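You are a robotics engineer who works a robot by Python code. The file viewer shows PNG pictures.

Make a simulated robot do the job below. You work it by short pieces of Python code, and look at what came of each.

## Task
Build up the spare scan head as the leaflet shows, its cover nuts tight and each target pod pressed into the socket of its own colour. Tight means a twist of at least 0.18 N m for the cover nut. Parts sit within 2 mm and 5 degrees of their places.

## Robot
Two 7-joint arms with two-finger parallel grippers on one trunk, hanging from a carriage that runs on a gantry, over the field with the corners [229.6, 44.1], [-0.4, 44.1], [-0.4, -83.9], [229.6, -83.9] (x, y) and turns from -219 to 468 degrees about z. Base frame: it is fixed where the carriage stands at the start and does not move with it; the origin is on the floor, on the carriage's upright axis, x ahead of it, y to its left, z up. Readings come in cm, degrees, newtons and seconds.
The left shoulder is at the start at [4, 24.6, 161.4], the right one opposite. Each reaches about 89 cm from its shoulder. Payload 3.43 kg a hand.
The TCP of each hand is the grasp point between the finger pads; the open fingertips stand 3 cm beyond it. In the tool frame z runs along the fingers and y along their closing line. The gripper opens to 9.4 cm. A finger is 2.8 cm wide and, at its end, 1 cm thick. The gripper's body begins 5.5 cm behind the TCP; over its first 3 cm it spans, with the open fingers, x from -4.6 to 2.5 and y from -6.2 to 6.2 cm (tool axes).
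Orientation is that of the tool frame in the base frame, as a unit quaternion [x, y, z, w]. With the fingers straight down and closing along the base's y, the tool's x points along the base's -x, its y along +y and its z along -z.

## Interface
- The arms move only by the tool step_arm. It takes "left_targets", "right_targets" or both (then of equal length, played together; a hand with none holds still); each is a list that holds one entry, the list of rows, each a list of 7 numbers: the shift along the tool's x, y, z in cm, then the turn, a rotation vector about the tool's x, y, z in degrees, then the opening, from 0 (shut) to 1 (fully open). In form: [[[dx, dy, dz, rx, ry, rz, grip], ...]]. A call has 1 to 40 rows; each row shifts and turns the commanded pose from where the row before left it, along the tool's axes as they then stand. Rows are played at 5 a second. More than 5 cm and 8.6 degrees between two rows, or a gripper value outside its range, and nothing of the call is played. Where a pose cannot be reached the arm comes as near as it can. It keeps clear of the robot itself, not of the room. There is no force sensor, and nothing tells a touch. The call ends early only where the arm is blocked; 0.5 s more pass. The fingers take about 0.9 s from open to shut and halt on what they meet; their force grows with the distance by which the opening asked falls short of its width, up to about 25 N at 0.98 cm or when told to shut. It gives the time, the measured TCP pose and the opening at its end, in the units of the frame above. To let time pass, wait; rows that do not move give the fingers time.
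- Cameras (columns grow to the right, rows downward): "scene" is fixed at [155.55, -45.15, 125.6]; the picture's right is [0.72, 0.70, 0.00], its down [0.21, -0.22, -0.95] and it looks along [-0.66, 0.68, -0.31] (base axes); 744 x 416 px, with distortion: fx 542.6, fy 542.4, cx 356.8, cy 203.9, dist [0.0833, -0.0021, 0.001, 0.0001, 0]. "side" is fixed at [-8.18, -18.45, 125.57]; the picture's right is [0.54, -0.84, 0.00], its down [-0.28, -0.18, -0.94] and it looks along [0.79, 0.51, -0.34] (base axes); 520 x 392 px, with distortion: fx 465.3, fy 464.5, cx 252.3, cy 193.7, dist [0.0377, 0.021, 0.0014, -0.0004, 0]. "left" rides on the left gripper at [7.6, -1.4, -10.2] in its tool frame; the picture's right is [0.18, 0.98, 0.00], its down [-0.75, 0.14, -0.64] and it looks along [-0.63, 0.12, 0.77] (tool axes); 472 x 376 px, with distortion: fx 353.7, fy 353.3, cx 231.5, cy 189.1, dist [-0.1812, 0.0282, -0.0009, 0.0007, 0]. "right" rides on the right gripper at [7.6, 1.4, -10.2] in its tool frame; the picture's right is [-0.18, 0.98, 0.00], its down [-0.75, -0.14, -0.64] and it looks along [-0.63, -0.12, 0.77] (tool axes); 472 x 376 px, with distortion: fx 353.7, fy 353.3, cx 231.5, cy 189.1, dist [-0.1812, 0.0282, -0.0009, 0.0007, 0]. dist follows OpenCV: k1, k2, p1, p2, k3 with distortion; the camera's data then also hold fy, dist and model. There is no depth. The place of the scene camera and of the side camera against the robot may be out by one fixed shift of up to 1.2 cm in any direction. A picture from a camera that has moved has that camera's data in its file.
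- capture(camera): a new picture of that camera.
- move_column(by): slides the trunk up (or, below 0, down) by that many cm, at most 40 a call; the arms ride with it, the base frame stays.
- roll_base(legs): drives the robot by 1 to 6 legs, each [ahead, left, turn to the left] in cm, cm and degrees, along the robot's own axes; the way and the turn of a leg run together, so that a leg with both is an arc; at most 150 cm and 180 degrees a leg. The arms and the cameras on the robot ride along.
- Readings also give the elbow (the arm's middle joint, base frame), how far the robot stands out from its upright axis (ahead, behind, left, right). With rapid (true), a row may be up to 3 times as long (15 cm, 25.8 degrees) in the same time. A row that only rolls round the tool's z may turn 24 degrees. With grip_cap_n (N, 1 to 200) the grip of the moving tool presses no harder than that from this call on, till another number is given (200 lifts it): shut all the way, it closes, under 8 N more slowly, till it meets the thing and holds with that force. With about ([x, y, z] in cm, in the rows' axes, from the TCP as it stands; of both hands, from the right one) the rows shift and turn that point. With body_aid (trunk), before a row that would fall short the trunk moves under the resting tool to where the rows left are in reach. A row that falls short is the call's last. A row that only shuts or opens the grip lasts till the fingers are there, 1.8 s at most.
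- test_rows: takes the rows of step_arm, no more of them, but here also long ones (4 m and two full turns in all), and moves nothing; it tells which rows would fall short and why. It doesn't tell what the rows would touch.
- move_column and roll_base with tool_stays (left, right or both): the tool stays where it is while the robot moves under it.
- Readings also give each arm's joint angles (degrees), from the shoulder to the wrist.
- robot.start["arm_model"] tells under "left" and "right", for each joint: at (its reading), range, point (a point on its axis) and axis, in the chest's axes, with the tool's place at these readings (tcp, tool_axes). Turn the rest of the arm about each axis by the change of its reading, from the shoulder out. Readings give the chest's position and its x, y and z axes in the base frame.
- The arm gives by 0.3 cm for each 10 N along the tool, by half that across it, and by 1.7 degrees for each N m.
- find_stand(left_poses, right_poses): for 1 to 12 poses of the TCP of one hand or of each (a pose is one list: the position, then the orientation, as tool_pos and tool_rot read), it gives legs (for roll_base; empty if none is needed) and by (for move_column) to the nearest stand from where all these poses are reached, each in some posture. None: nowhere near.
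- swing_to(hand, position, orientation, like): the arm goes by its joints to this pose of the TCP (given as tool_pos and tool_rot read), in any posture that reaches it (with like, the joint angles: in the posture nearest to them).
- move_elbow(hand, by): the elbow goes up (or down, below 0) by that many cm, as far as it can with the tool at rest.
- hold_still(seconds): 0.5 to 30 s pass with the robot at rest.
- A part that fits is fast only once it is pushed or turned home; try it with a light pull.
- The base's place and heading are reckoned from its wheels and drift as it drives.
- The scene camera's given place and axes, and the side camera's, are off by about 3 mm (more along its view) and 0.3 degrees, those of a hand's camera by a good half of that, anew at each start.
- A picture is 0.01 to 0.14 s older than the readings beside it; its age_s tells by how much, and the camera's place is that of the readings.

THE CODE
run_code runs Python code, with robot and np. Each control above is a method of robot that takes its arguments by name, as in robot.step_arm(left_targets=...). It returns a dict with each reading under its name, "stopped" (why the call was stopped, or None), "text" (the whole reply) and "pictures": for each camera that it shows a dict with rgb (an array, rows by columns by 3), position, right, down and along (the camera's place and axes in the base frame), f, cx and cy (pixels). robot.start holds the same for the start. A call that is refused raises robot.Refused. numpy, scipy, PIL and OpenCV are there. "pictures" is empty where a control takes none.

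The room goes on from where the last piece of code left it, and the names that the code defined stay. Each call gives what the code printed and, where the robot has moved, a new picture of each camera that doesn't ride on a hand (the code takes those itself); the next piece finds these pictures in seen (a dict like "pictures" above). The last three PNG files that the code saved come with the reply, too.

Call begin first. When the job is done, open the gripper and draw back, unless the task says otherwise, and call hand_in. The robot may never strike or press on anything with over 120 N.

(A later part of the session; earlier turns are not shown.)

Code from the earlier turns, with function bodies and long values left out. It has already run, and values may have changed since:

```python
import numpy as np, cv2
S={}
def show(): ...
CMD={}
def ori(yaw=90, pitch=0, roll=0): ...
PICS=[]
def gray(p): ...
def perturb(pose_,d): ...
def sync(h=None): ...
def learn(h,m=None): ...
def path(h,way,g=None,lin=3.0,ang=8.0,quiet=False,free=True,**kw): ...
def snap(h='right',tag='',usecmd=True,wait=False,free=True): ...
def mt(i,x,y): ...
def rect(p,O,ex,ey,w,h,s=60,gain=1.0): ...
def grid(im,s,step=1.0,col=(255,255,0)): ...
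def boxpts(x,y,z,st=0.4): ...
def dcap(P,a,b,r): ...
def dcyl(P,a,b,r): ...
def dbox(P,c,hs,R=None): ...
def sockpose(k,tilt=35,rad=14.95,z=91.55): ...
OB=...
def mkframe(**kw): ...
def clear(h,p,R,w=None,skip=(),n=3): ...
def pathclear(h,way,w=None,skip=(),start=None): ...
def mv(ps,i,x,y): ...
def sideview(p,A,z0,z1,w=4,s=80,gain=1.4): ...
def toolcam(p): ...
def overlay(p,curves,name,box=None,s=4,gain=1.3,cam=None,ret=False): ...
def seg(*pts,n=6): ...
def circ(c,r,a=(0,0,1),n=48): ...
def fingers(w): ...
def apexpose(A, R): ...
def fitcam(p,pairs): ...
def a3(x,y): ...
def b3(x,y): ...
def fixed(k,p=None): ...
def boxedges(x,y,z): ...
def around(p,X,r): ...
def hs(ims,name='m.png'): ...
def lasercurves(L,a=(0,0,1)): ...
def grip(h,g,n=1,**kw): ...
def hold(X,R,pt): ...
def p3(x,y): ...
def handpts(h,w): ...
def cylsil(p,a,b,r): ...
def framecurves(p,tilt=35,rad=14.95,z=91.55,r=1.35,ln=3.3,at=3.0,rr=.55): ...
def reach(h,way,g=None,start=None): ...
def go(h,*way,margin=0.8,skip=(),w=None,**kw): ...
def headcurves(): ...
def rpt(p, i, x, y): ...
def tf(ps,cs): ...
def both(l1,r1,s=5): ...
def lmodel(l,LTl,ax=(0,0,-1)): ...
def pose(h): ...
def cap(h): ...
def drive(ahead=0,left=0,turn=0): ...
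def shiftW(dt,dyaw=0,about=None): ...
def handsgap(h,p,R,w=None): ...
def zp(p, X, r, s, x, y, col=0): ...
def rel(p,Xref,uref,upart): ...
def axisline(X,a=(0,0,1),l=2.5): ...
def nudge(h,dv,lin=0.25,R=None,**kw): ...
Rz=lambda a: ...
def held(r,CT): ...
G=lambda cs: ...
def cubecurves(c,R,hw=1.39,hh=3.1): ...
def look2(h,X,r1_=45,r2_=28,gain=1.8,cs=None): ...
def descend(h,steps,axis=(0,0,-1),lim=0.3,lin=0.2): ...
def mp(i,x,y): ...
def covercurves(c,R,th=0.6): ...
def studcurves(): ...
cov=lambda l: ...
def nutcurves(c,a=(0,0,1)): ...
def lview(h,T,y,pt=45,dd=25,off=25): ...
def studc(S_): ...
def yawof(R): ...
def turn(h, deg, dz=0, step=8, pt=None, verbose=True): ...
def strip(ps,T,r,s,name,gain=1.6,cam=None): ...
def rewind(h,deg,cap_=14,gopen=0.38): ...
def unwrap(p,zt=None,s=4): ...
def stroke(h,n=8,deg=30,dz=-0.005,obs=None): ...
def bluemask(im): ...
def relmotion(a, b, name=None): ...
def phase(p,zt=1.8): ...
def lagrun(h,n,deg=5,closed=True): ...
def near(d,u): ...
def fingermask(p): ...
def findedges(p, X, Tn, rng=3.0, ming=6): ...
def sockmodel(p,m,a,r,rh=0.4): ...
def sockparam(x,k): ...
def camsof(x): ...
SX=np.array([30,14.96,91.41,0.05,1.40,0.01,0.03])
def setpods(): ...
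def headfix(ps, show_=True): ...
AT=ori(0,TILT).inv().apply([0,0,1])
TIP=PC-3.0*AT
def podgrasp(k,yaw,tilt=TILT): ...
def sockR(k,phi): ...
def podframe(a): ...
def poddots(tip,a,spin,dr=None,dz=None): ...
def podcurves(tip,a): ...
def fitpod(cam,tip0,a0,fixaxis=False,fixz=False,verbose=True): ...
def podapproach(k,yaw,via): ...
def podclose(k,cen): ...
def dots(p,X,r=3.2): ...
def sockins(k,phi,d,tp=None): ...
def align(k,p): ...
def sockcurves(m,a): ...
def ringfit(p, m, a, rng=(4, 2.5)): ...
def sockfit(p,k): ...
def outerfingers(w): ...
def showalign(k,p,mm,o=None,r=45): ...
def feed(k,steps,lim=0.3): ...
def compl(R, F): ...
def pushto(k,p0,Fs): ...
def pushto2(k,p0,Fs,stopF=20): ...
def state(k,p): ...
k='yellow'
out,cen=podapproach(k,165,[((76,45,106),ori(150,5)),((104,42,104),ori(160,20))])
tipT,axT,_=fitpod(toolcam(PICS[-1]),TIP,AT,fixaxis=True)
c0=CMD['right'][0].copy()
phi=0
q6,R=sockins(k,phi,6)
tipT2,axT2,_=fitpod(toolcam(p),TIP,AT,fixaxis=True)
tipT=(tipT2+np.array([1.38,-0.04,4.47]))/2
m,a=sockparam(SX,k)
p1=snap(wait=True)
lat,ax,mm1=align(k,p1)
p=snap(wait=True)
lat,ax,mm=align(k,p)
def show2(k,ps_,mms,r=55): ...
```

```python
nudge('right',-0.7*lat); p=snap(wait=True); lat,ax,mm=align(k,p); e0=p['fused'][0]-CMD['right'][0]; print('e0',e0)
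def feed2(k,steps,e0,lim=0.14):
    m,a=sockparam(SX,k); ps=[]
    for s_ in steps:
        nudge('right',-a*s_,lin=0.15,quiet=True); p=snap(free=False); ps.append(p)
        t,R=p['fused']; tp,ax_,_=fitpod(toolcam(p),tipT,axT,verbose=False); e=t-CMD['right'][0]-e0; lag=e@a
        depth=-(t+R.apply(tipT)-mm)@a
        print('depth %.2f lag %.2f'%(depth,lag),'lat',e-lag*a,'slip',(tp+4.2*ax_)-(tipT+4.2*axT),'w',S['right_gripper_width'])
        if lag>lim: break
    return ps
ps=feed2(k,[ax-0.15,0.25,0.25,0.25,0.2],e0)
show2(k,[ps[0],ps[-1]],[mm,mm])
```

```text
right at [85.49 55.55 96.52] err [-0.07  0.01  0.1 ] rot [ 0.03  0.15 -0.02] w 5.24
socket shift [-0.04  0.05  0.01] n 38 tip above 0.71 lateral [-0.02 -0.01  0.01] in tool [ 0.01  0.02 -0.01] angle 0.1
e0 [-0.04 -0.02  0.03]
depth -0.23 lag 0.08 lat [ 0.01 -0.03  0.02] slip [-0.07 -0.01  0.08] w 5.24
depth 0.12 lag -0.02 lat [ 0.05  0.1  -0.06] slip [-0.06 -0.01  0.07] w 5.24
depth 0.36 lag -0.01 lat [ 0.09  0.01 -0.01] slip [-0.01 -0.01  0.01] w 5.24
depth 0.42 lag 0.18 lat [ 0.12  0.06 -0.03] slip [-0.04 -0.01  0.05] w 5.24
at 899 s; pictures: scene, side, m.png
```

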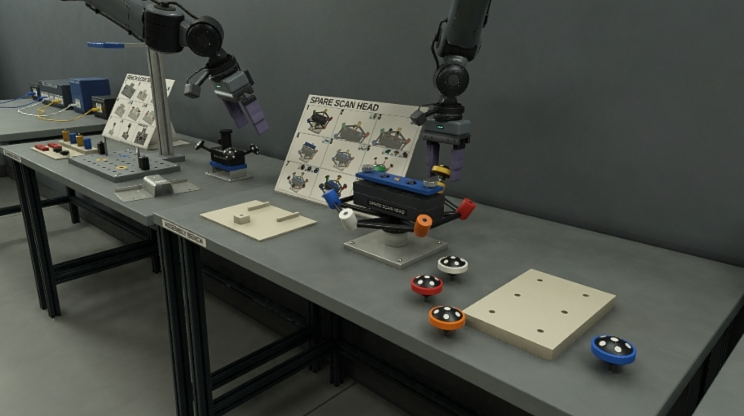

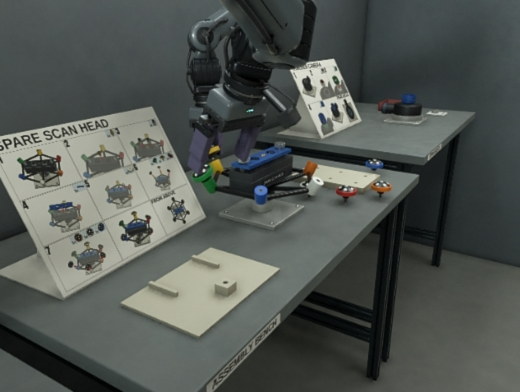

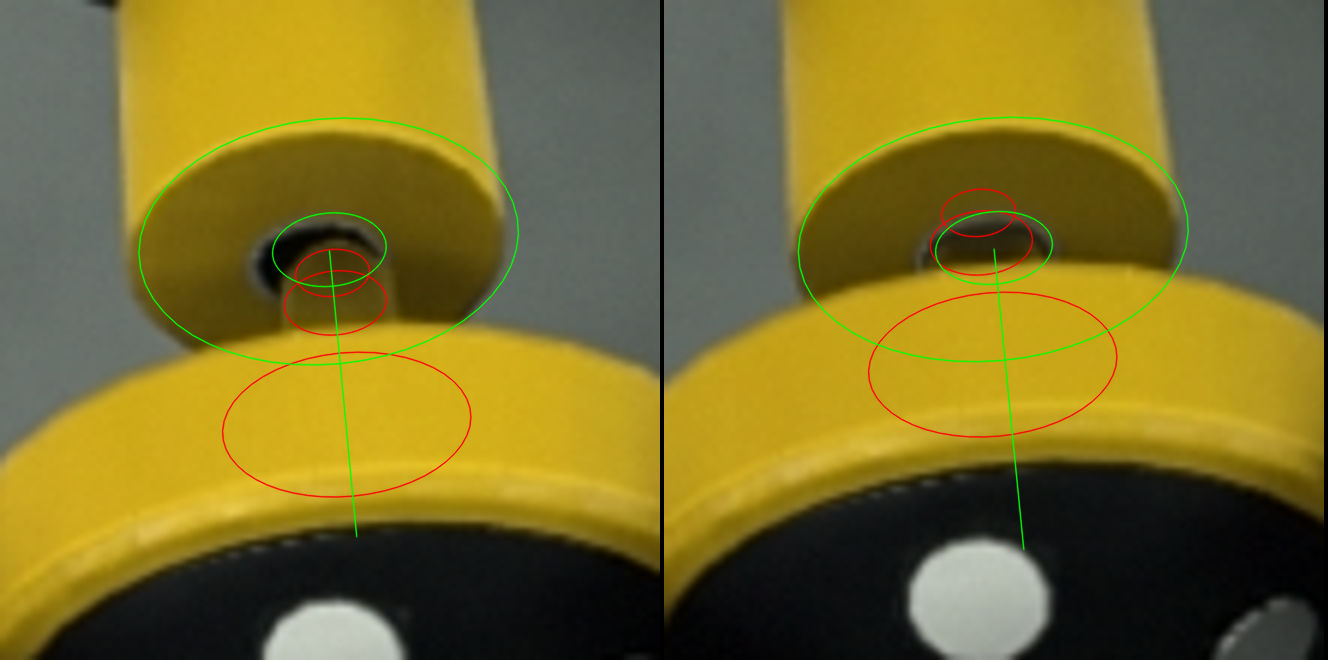

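```python
grip('right',0,1,grip_cap_n=200)
def press(k,Fs,e0,mm,home=1.25):
    m,a=sockparam(SX,k); p=snap(free=False); ps=[p]; last=None
    for F in Fs:
        t,R=p['fused']
        path('right',[(t-e0+compl(CMD['right'][1],-a*F),CMD['right'][1])],lin=0.15,free=False,quiet=True); p=snap(free=False); ps.append(p)
        t,R=p['fused']; tp,ax_,_=fitpod(toolcam(p),tipT,axT,verbose=False)
        d_=t+R.apply(tipT)-mm; depth=-d_@a
        e=t-CMD['right'][0]-e0; f=R.apply(R.inv().apply(e)/np.array([0.015,0.015,0.03]))
        print('F',F,'depth %.2f'%depth,'off',d_+depth*a,'force ax %.1f'%(f@a),'side',(f-(f@a)*a).round(1),'slip',(tp+4.2*ax_)-(tipT+4.2*axT),'rot',np.degrees((R*CMD['right'][1].inv()).as_rotvec()).round(1))
        if depth>home and f@a>17 and last is not None and depth-last<0.04: break
        last=depth
    return ps
ps=press(k,[10,14,16,18,18,20,20],e0,mm)
show2(k,[ps[0],ps[-1]],[mm,mm])
```

```text
right width 5.2 [-0.01  0.15  0.2 ]
F 10 depth 0.68 off [ 0.09  0.11 -0.06] force ax -0.9 side [ 0.6 -0.2  0.1] slip [-0.04 -0.01  0.05] rot [ 0.  -0.2  0. ]
F 14 depth 0.80 off [ 0.06  0.04 -0.02] force ax 8.9 side [-1.4 -4.   2.3] slip [-0.05 -0.01  0.07] rot [-0.3 -0.1 -0. ]
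F 16 depth 0.84 off [ 0.06  0.04 -0.02] force ax 14.2 side [-0.7 -0.9  0.5] slip [-0.04 -0.01  0.05] rot [-0.2 -0.2 -0. ]
F 18 depth 0.89 off [ 0.13  0.09 -0.05] force ax 16.6 side [ 4.8  2.2 -1.3] slip [-0.05 -0.01  0.06] rot [-0.3 -0.2  0. ]
F 18 depth 0.94 off [ 0.11  0.08 -0.04] force ax 15.6 side [-0.2 -1.2  0.7] slip [-0.03 -0.01  0.03] rot [-0.2  0.   0. ]
F 20 depth 1.21 off [ 0.12  0.14 -0.08] force ax 9.9 side [ 0.3  0.1 -0.1] slip [-0.05 -0.01  0.04] rot [-0.2 -0.  -0. ]
F 20 depth 1.37 off [ 0.1   0.09 -0.05] force ax 12.9 side [-1.3 -4.5  2.6] slip [-0.03 -0.01  0.02] rot [-0.3 -0.1 -0. ]
at 904 s; pictures: scene, side, m.png
```

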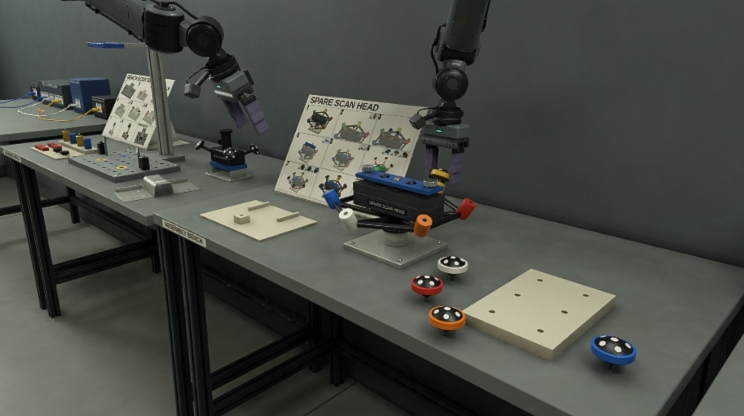

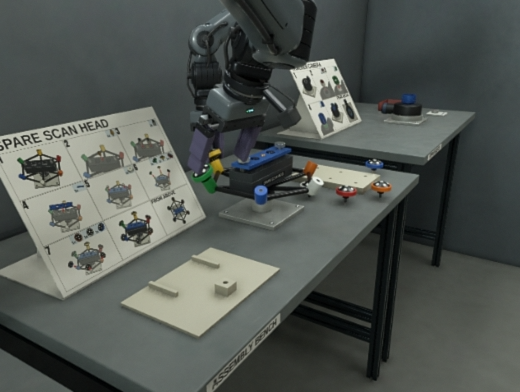

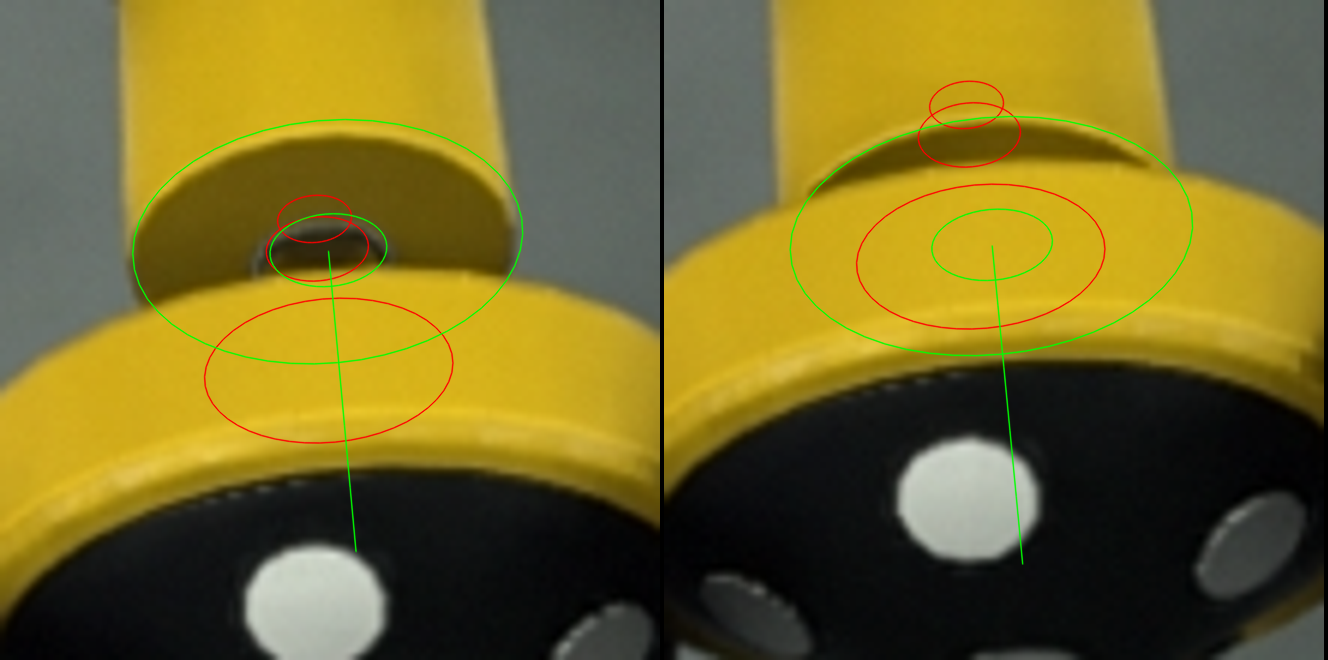

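```python
ps=press(k,[20,22,22],e0,mm)
pp=ps[-1]
print('pull'); ps=press(k,[4,-4,-5,3],e0,mm,home=9)
show2(k,[pp,ps[-2]],[mm,mm])
```

```text
F 20 depth 1.35 off [ 0.08  0.08 -0.05] force ax 20.6 side [-1.3 -0.3  0.2] slip [-0.03 -0.    0.03] rot [-0.3 -0.1  0. ]
F 22 depth 1.34 off [ 0.08  0.09 -0.05] force ax 22.1 side [-0.1  0.  -0. ] slip [-0.02 -0.    0.01] rot [-0.1 -0.1  0. ]
pull
F 4 depth 1.39 off [ 0.13  0.09 -0.05] force ax 2.1 side [ 3.7 -1.   0.6] slip [-0.04 -0.01  0.04] rot [-0. -0. -0.]
F -4 depth 1.33 off [ 0.11  0.13 -0.07] force ax -1.4 side [-1.4  2.3 -1.3] slip [ 0.01 -0.   -0.03] rot [ 0.1 -0.1 -0. ]
F -5 depth 1.34 off [ 0.11  0.13 -0.07] force ax -5.3 side [-0.1 -0.3  0.2] slip [-0.23  0.02  0.34] rot [ 0.1 -0.1 -0. ]
F 3 depth 1.39 off [ 0.08  0.12 -0.07] force ax 1.1 side [-1.6 -0.7  0.4] slip [-0.01 -0.   -0.01] rot [ 0. -0. -0.]
at 907 s; pictures: scene, side, m.png
```

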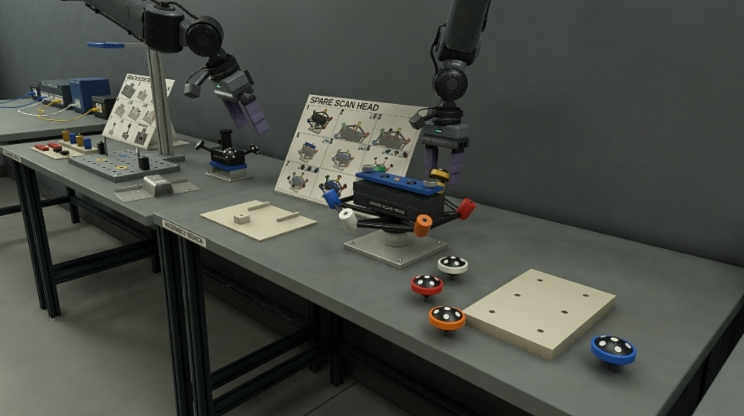

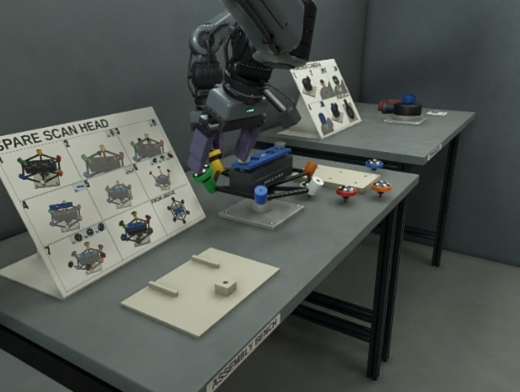

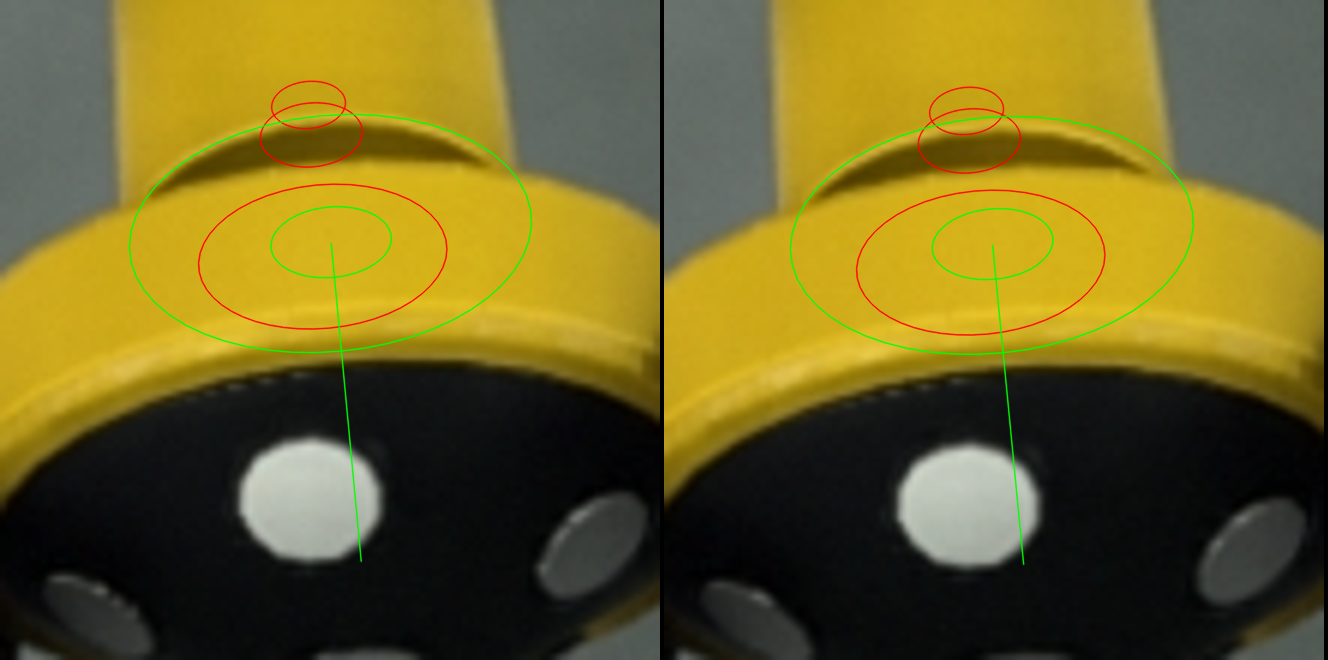

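```python
def release(k,back=9):
    m,a=sockparam(SX,k)
    grip('right',0.62,1); grip('right',0.78,1)
    zt=CMD['right'][1].apply([0,0,1])
    go('right',(CMD['right'][0]-back*zt,None),lin=1.5,margin=0.5,skip=('s_'+k,))
    OB['in_'+k]=('cyl',m+0.2*a,m+3.3*a,2.72)
    p=snap(wait=True)
    try:
        tip,ax_,sp=fitpod(p,m-1.3*a,a); print('depth',-(tip-m)@a,'lat',(tip-m)-((tip-m)@a)*a)
    except Exception as e: print('fit failed',e)
    return p
p=release(k); overlay(p,[],'a.png',around(p,m+2*a,66),4,gain=1.2)
k='red'
for yaw in (90,105,120):
    pg,Rg=podgrasp(k,yaw); zt=Rg.apply([0,0,1])
    print('grasp',yaw,pg,clear('right',pg,Rg,7.3,('pod_'+k,))[:3],reach('right',[((100,36,106),ori(100,15)),(pg-9*zt,Rg),(pg,Rg)]))
```

```text
right width 5.81 [ 0.01 -0.19 -0.07]
right width 7.3 [-0.   -0.2  -0.06]
right at [ 85.62  54.76 103.45] err [-0.07 -0.16 -0.03] rot [ 0.03 -0.03 -0.03] w 7.3
pod tip [85.64 52.94 90.33] axis [0.   0.51 0.86] tilt [0.06 0.32] n 5 maxres 0.12
depth 1.2419195683490376 lat [ 0.02  0.   -0.  ]
grasp 90 [105.09  23.14  84.59] [(1.18, 'fing', 'table'), (2.49, 'fing', 'pod_orange'), (3.29, 'fing', 'rack')] (True, 'every row is in reach')
grasp 105 [105.31  23.17  84.59] [(1.18, 'fing', 'table'), (3.02, 'fing', 'rack'), (3.2, 'fing', 'pod_orange')] (True, 'every row is in reach')
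grasp 120 [105.51  23.25  84.59] [(1.18, 'fing', 'table'), (3.11, 'fing', 'rack'), (4.09, 'body', 'pod_orange')] (True, 'every row is in reach')
at 911 s; pictures: scene, side, a.png
```

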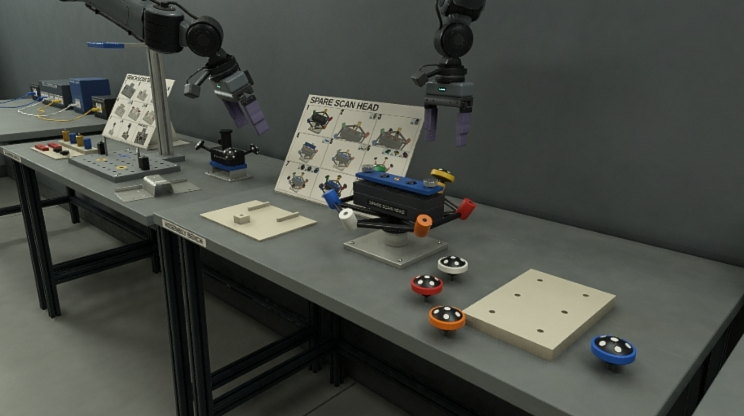

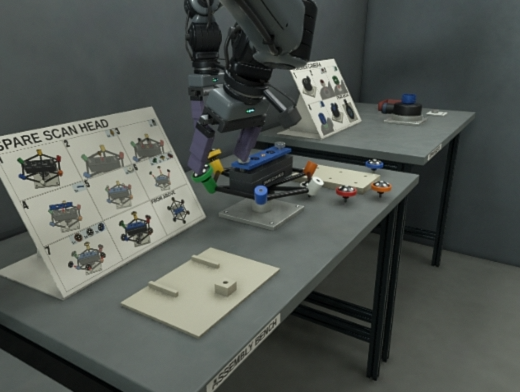

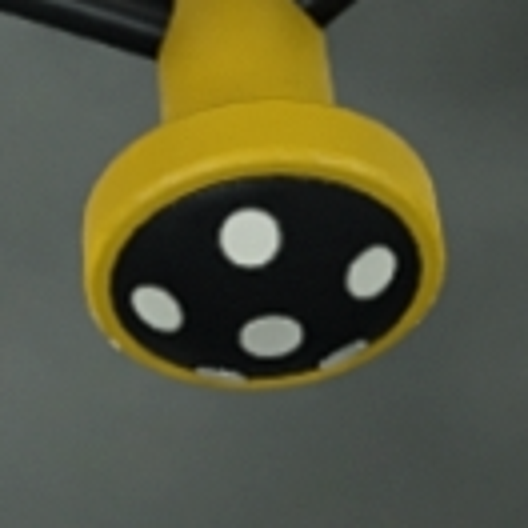

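```python
out,cen=podapproach(k,110,[((88,52,106),ori(90,5)),((104,32,106),ori(105,20))])
```

```text
right at [106.94  18.89  92.56] err [ 0.11 -0.33  0.02] rot [0.11 0.03 0.18] w 7.3
pod tip [104.92  23.93  80.05] axis [ 0. -0.  1.] tilt [ 0.01 -0.01] n 6 maxres 0.11
right at [105.84  21.18  88.68] err [-0.1   0.03  0.12] rot [0.08 0.05 0.09] w 7.3
pod tip [104.91  23.92  80.  ] axis [ 0. -0.  1.] tilt [ 0.01 -0.01] n 5 maxres 0.13
right at [105.19  22.99  84.65] err [-0.01 -0.14  0.06] rot [ 0.03 -0.08  0.22] w 7.3
pod tip [ 1.37 -0.04  4.57] axis [-0.46 -0.   -0.89] tilt [-0.41 -0.13] n 4 maxres 0.10
rim centre in tool [-0.02 -0.04  1.91]
at 919 s; pictures: scene, side, m.png
```

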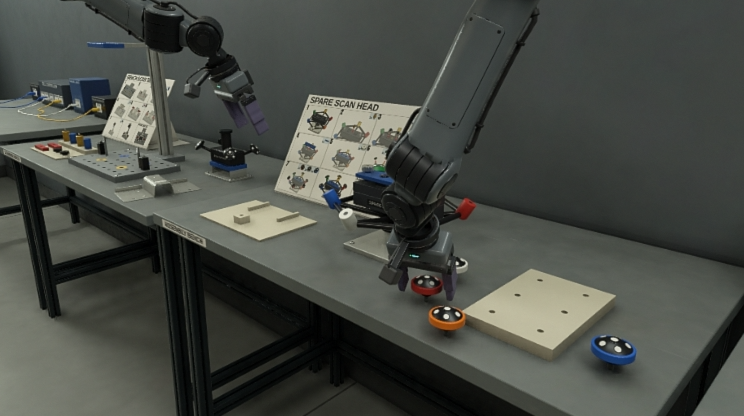

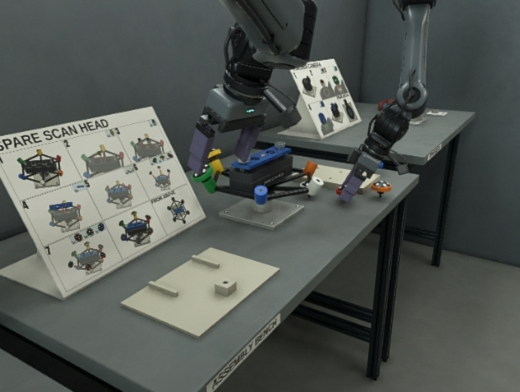

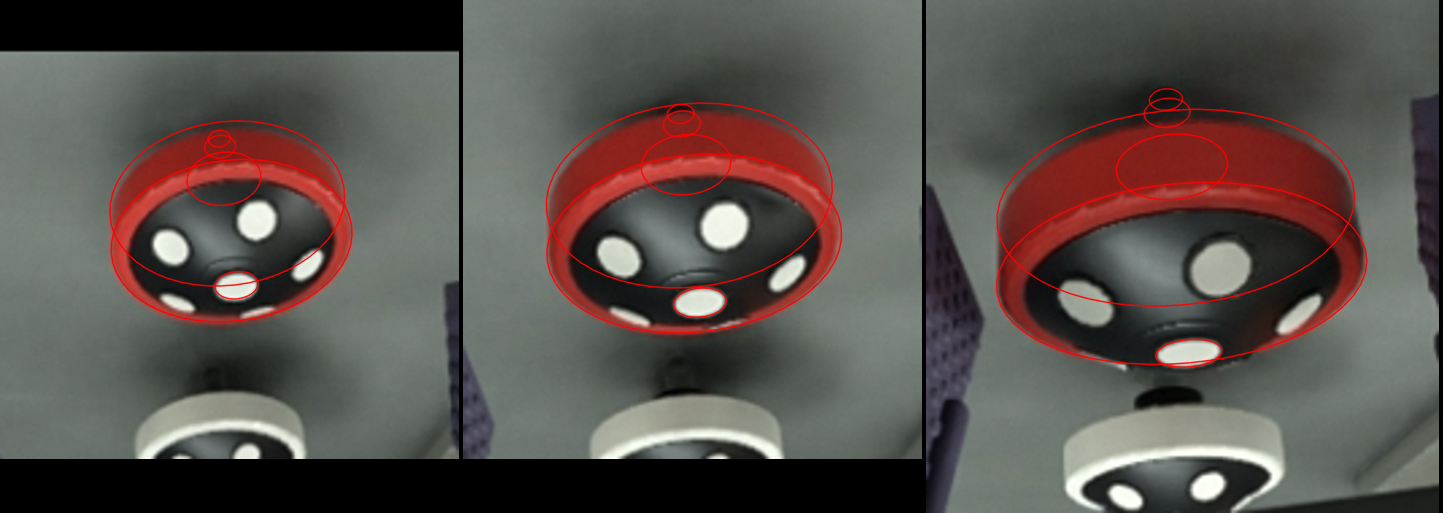

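```python
t1=podclose(k,cen)
tipT,axT,_=fitpod(toolcam(PICS[-1]),TIP,AT,fixaxis=True)
```

```text
right width 6.01 [-0.03 -0.12  0.03]
right width 5.3 [-0.03 -0.13  0.02]
right width 5.25 [-0.03 -0.13  0.02]
pod tip [ 1.33 -0.03  4.6 ] axis [-0.46 -0.   -0.89] tilt [-0.7  -0.08] n 4 maxres 0.11
right at [105.22  23.19  85.58] err [ 0.03  0.06 -0.05] rot [ 0.16 -0.09 -0.35] w 5.25
pod tip [ 1.33 -0.03  4.59] axis [-0.46 -0.   -0.89] tilt [-0.68 -0.1 ] n 4 maxres 0.14
pod tip [ 1.4  -0.04  4.55] axis [-0.47 -0.   -0.88] tilt [-0.02 -0.01] n 4 maxres 0.34
at 925 s; pictures: scene, side, m.png
```

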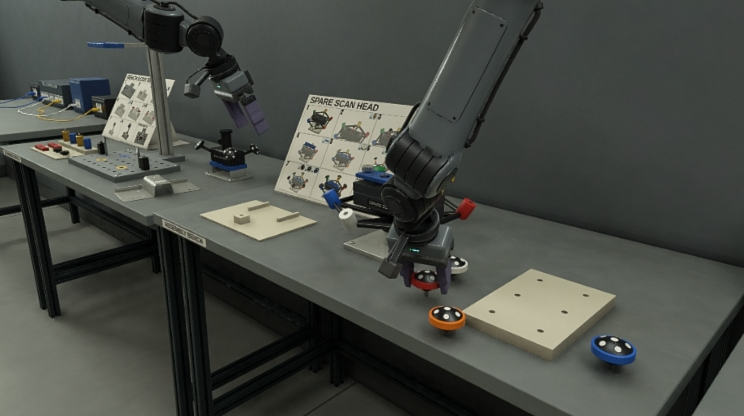

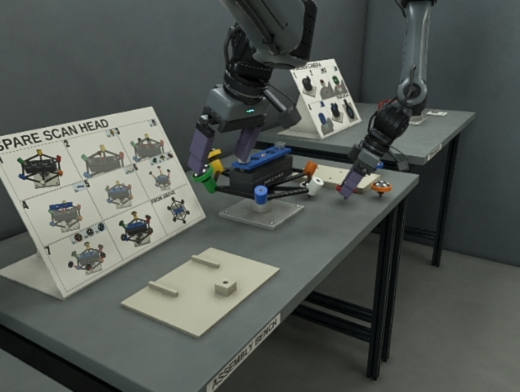

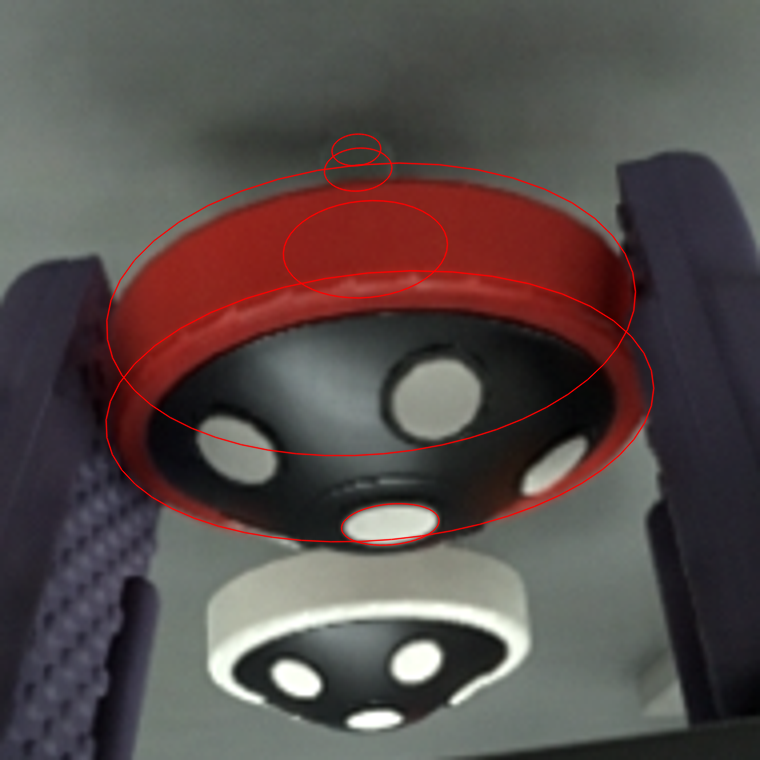

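```python
tipT=np.array([1.38,-0.035,4.56])
def bring(k,phi,via):
    m,a=sockparam(SX,k); q6,R=sockins(k,phi,6)
    go('right',*via,(q6+np.array([0,0,3]),R),(q6,R,1.5),ang=6,lin=3)
    go('right',sockins(k,phi,2.5),lin=1.0,skip=('s_'+k,)); p1=snap(wait=True); fitpod(toolcam(p1),tipT,axT); lat,ax,mm1=align(k,p1)
    assert np.linalg.norm(lat)<0.5 and ax>2.1
    go('right',sockins(k,phi,0.7),lin=0.6,skip=('s_'+k,)); p=snap(wait=True); fitpod(toolcam(p),tipT,axT); lat,ax,mm=align(k,p)
    show2(k,[p1,p],[mm1,mm]); return lat,ax,mm
m,a=sockparam(SX,k); phi=0; c0=CMD['right'][0].copy()
lat,ax,mm=bring(k,phi,[(c0+np.array([2,-1,8]),None,1.5),((108,28,104),ori(95,20)),((106,42,105),ori(55,5))])
```

```text
Traceback (most recent call last):
  File "code131", line 10, in <module>
    lat,ax,mm=bring(k,phi,[(c0+np.array([2,-1,8]),None,1.5),((108,28,104),ori(95,20)),((106,42,105),ori(55,5))])
              ~~~~~^^^^^^^^^^^^^^^^^^^^^^^^^^^^^^^^^^^^^^^^^^^^^^^^^^^^^^^^^^^^^^^^^^^^^^^^^^^^^^^^^^^^^^^^^^^^^
  File "code131", line 4, in bring
    go('right',*via,(q6+np.array([0,0,3]),R),(q6,R,1.5),ang=6,lin=3)
    ~~^^^^^^^^^^^^^^^^^^^^^^^^^^^^^^^^^^^^^^^^^^^^^^^^^^^^^^^^^^^^^^
  File "code35", line 17, in go
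    if not ok: raise RuntimeError(t)
               ^^^^^^^^^^^^^^^^^^^^^
RuntimeError: right hand would fall short: row 9 (row 9: joint 5, 7 at its end (1 is at the shoulder); short by 0.9 cm and 3.0 degrees; another posture of the arm reaches the last pose; with body_aid the robot looks for a place from which the rows are in reach)
at 925 s; pictures: scene, side
```

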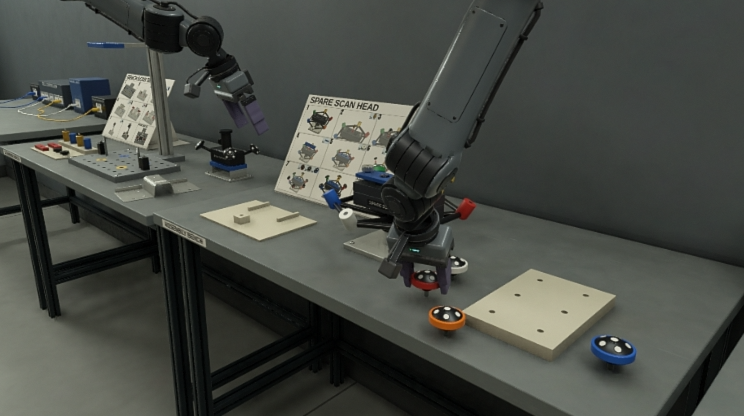

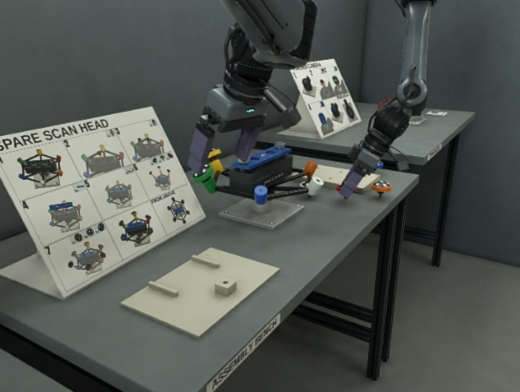

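```python
show()
for phi in (0,15,30,45,60):
    q6,R=sockins(k,phi,6); q,_=sockins(k,phi,-2)
    for nm,via in [('A',[(c0+np.array([2,-1,8]),CMD['right'][1]),((108,30,104),ori(105,15))]),('B',[(c0+np.array([2,-1,8]),CMD['right'][1]),((108,30,104),ori(110,5)),((106,44,105),ori(100,5))])]:
        print(phi,nm,clear('right',q,R,7.3,('s_'+k,))[0],reach('right',via+[(q6+np.array([0,0,3]),R),(q6,R),(q,R)]))
```

```text
left [ 51.87  25.7  105.92] z [ 0.07  0.42 -0.91] y [-0.99  0.17  0.  ] w 9.4 q [-14.7, 58.2, -68.9, 134.4, 41.9, -59.0, 30.3] elb [20.31, 5.89, 134.41]
right [105.24  23.19  85.57] z [-0.16  0.44 -0.88] y [-0.94 -0.34 -0.  ] w 5.25 q [19.4, 56.4, -116.2, 88.9, 33.9, -23.3, 68.6] elb [123.46, 15.59, 134.39]
base [71.97, 6.22, 90.2] chest [72.01, 6.08, 154.46] t 924.8
0 A (2.78, 'fing', 'ring_orange') (False, 'right hand would fall short: row 4 (row 4: joint 5, 7 at its end (1 is at the shoulder); short by 0.8 cm and 3.0 degrees; another posture of the arm reaches the last pose; with body_aid the robot looks for a place from which the rows are in reach)')
0 B (2.78, 'fing', 'ring_orange') (False, 'right hand would fall short: row 5 (row 5: joint 5, 7 at its end (1 is at the shoulder); short by 0.2 cm and 3.0 degrees; another posture of the arm reaches the last pose; with body_aid the robot looks for a place from which the rows are in reach)')
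15 A (2.7, 'fing', 'ring_red') (True, 'every row is in reach')
15 B (2.7, 'fing', 'ring_red') (True, 'every row is in reach')
30 A (2.8, 'fing', 'ring_red') (True, 'every row is in reach')
30 B (2.8, 'fing', 'ring_red') (True, 'every row is in reach')
45 A (3.08, 'fing', 'ring_red') (True, 'every row is in reach')
45 B (3.08, 'fing', 'ring_red') (True, 'every row is in reach')
60 A (3.41, 'fing', 'ring_red') (True, 'every row is in reach')
60 B (3.41, 'fing', 'ring_red') (True, 'every row is in reach')
at 925 s; pictures: scene, side
```

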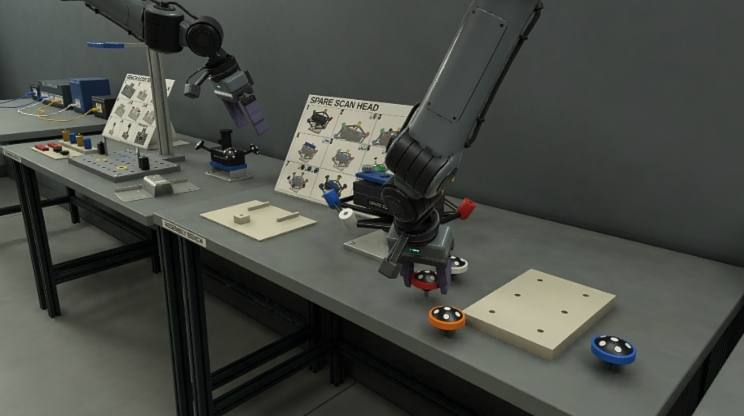

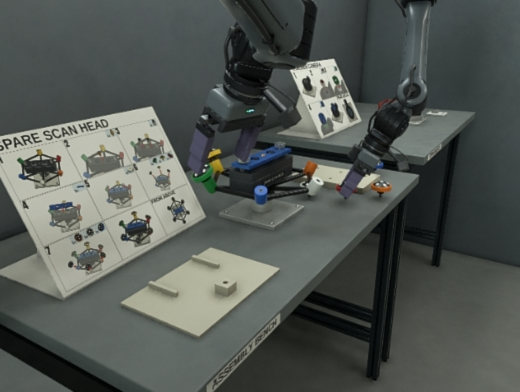

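```python
phi=50
lat,ax,mm=bring(k,phi,[(c0+np.array([2,-1,8]),None,1.5),((108,30,104),ori(105,15))]); show()
```

```text
right at [103.22  47.84 100.9 ] err [ 0.14 -0.07 -0.06] rot [-0.31 -0.11 -0.1 ] w 5.25
right at [101.64  47.17  97.9 ] err [ 0.08  0.15 -0.03] rot [-0.31 -0.11 -0.1 ] w 5.25
pod tip [ 1.31 -0.03  4.61] axis [-0.45 -0.   -0.89] tilt [-1.11 -0.09] n 4 maxres 0.15
socket shift [0.   0.03 0.02] n 44 tip above 2.52 lateral [ 0.05  0.03 -0.03] in tool [-0.04 -0.05  0.02] angle 0.2
right at [100.85  46.76  96.41] err [0.07 0.19 0.04] rot [-0.31 -0.11 -0.1 ] w 5.25
pod tip [ 1.3  -0.02  4.62] axis [-0.45 -0.   -0.89] tilt [-1.22 -0.15] n 4 maxres 0.23
socket shift [0.01 0.08 0.04] n 39 tip above 0.71 lateral [ 0.08  0.   -0.04] in tool [-0.02 -0.08  0.01] angle 0.2
left [ 51.88  25.7  105.92] z [ 0.07  0.42 -0.91] y [-0.99  0.17  0.  ] w 9.4 q [-14.7, 58.2, -68.9, 134.3, 41.8, -59.0, 30.5] elb [20.31, 5.89, 134.41]
right [100.84  46.77  96.44] z [-0.33  0.22 -0.92] y [-0.9   0.23  0.38] w 5.25 q [46.2, 57.7, -95.2, 90.7, -25.9, -8.6, 125.3] elb [124.01, 24.67, 139.91]
base [71.97, 6.22, 90.2] chest [72.01, 6.08, 154.51] t 932.7
at 933 s; pictures: scene, side, m.png
```

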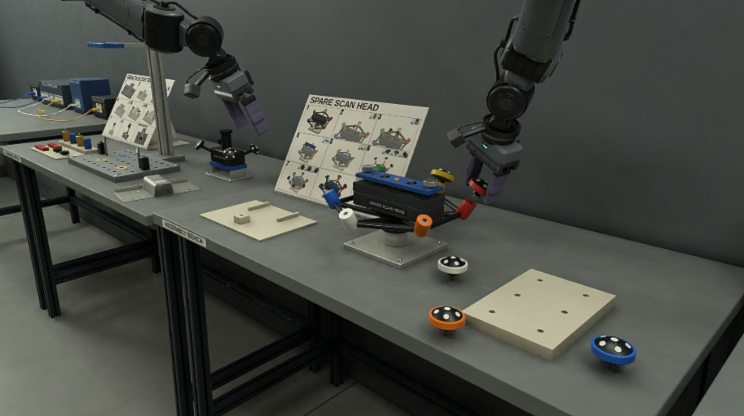

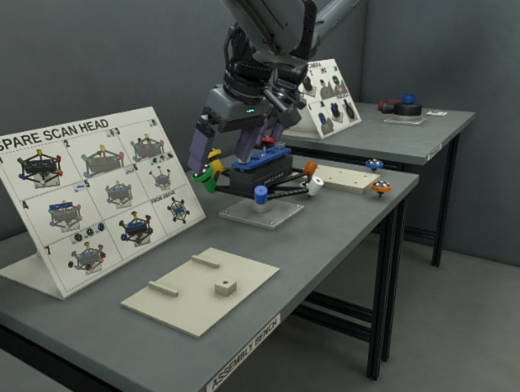

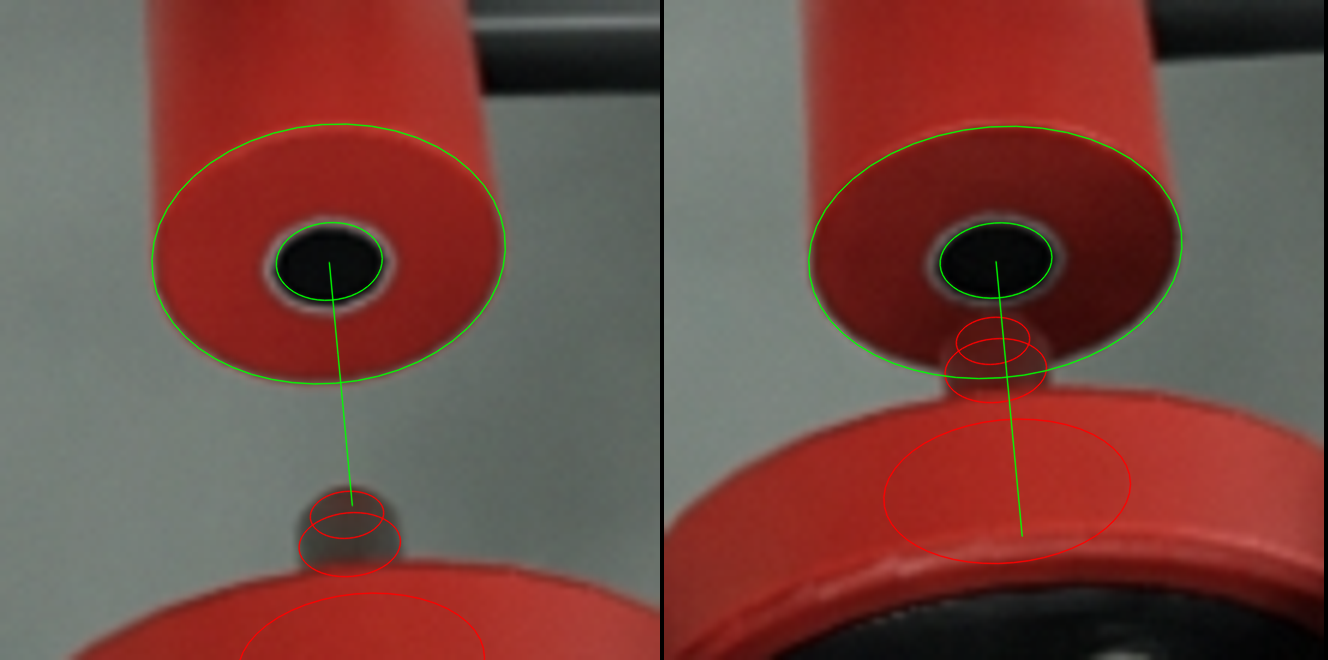

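```python
nudge('right',-0.6*lat); p=snap(wait=True); lat,ax,mm=align(k,p); e0=p['fused'][0]-CMD['right'][0]; print('e0',e0)
ps=feed2(k,[ax-0.15,0.25,0.25,0.25,0.2],e0)
show2(k,[ps[0],ps[-1]],[mm,mm])
```

```text
right at [100.73  46.72  96.39] err [-0.05  0.12 -0.01] rot [-0.23 -0.09 -0.09] w 5.25
socket shift [-0.01  0.02  0.01] n 38 tip above 0.71 lateral [ 0.01  0.07 -0.03] in tool [-0.06 -0.01  0.03] angle 0.1
e0 [-0.    0.06 -0.02]
depth -0.27 lag 0.12 lat [ 0.03  0.04 -0.03] slip [-0.   -0.    0.02] w 5.25
depth 0.11 lag -0.01 lat [-0.02 -0.02  0.02] slip [ 0.   -0.    0.01] w 5.25
depth 0.24 lag 0.11 lat [ 0.02  0.01 -0.01] slip [-0.02  0.    0.02] w 5.26
depth 0.52 lag 0.08 lat [-0.01  0.04 -0.01] slip [-0.03 -0.    0.03] w 5.26
depth 0.60 lag 0.20 lat [-0.03  0.07 -0.  ] slip [-0.03  0.    0.03] w 5.26
at 937 s; pictures: scene, side, m.png
```

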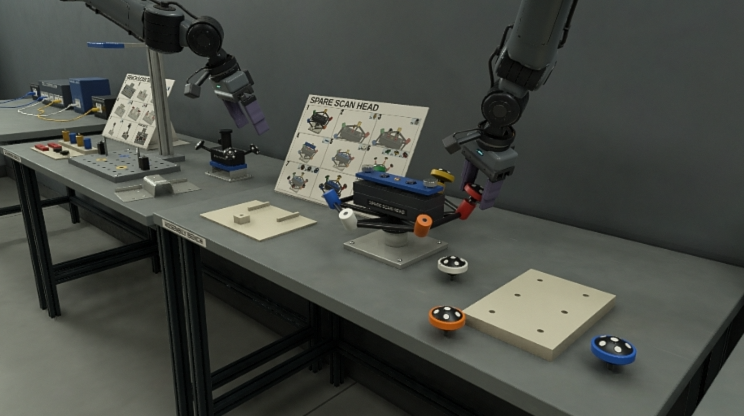

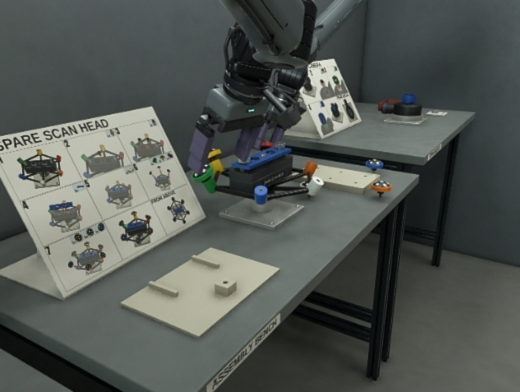

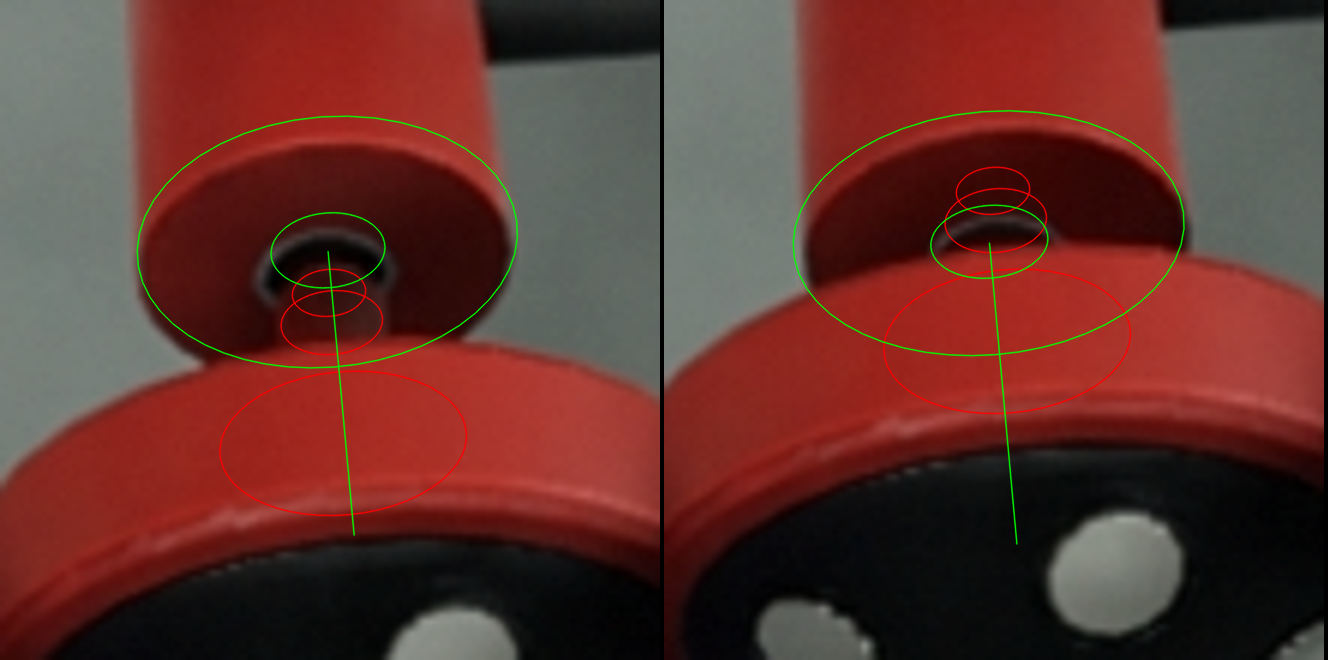

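```python
grip('right',0,1,grip_cap_n=200)
ps=press(k,[12,16,18,20,20,22,22,22,22,22],e0,mm,home=1.2); pp=ps[-1]
show2(k,[ps[0],pp],[mm,mm])
```

```text
right width 5.24 [-0.07  0.11  0.14]
F 12 depth 0.76 off [ 0.05  0.11 -0.06] force ax 5.5 side [ 4.5 -4.  -1.1] slip [-0.03 -0.    0.03] rot [ 0.1 -0.1  0. ]
F 16 depth 0.83 off [-0.01  0.08 -0.02] force ax 12.5 side [-3.7 -2.1  2.5] slip [-0.03 -0.    0.03] rot [0.  0.1 0.1]
F 18 depth 1.00 off [ 0.06  0.07 -0.05] force ax 11.6 side [ 4.8 -2.2 -1.8] slip [-0.03 -0.    0.03] rot [-0.1  0.1  0.1]
F 20 depth 1.28 off [-0.03  0.12 -0.02] force ax 8.6 side [-6.6 -1.   3.6] slip [ 0.02  0.02 -0.03] rot [-0.1  0.1  0. ]
F 20 depth 1.33 off [-0.03  0.12 -0.02] force ax 18.2 side [-0.9 -0.4  0.5] slip [-0.03 -0.    0.03] rot [-0.1 -0.   0. ]
F 22 depth 1.33 off [-0.04  0.12 -0.02] force ax 21.9 side [ 0.5 -0.2 -0.2] slip [-0.03 -0.    0.03] rot [-0.1  0.1  0. ]
at 942 s; pictures: scene, side, m.png
```

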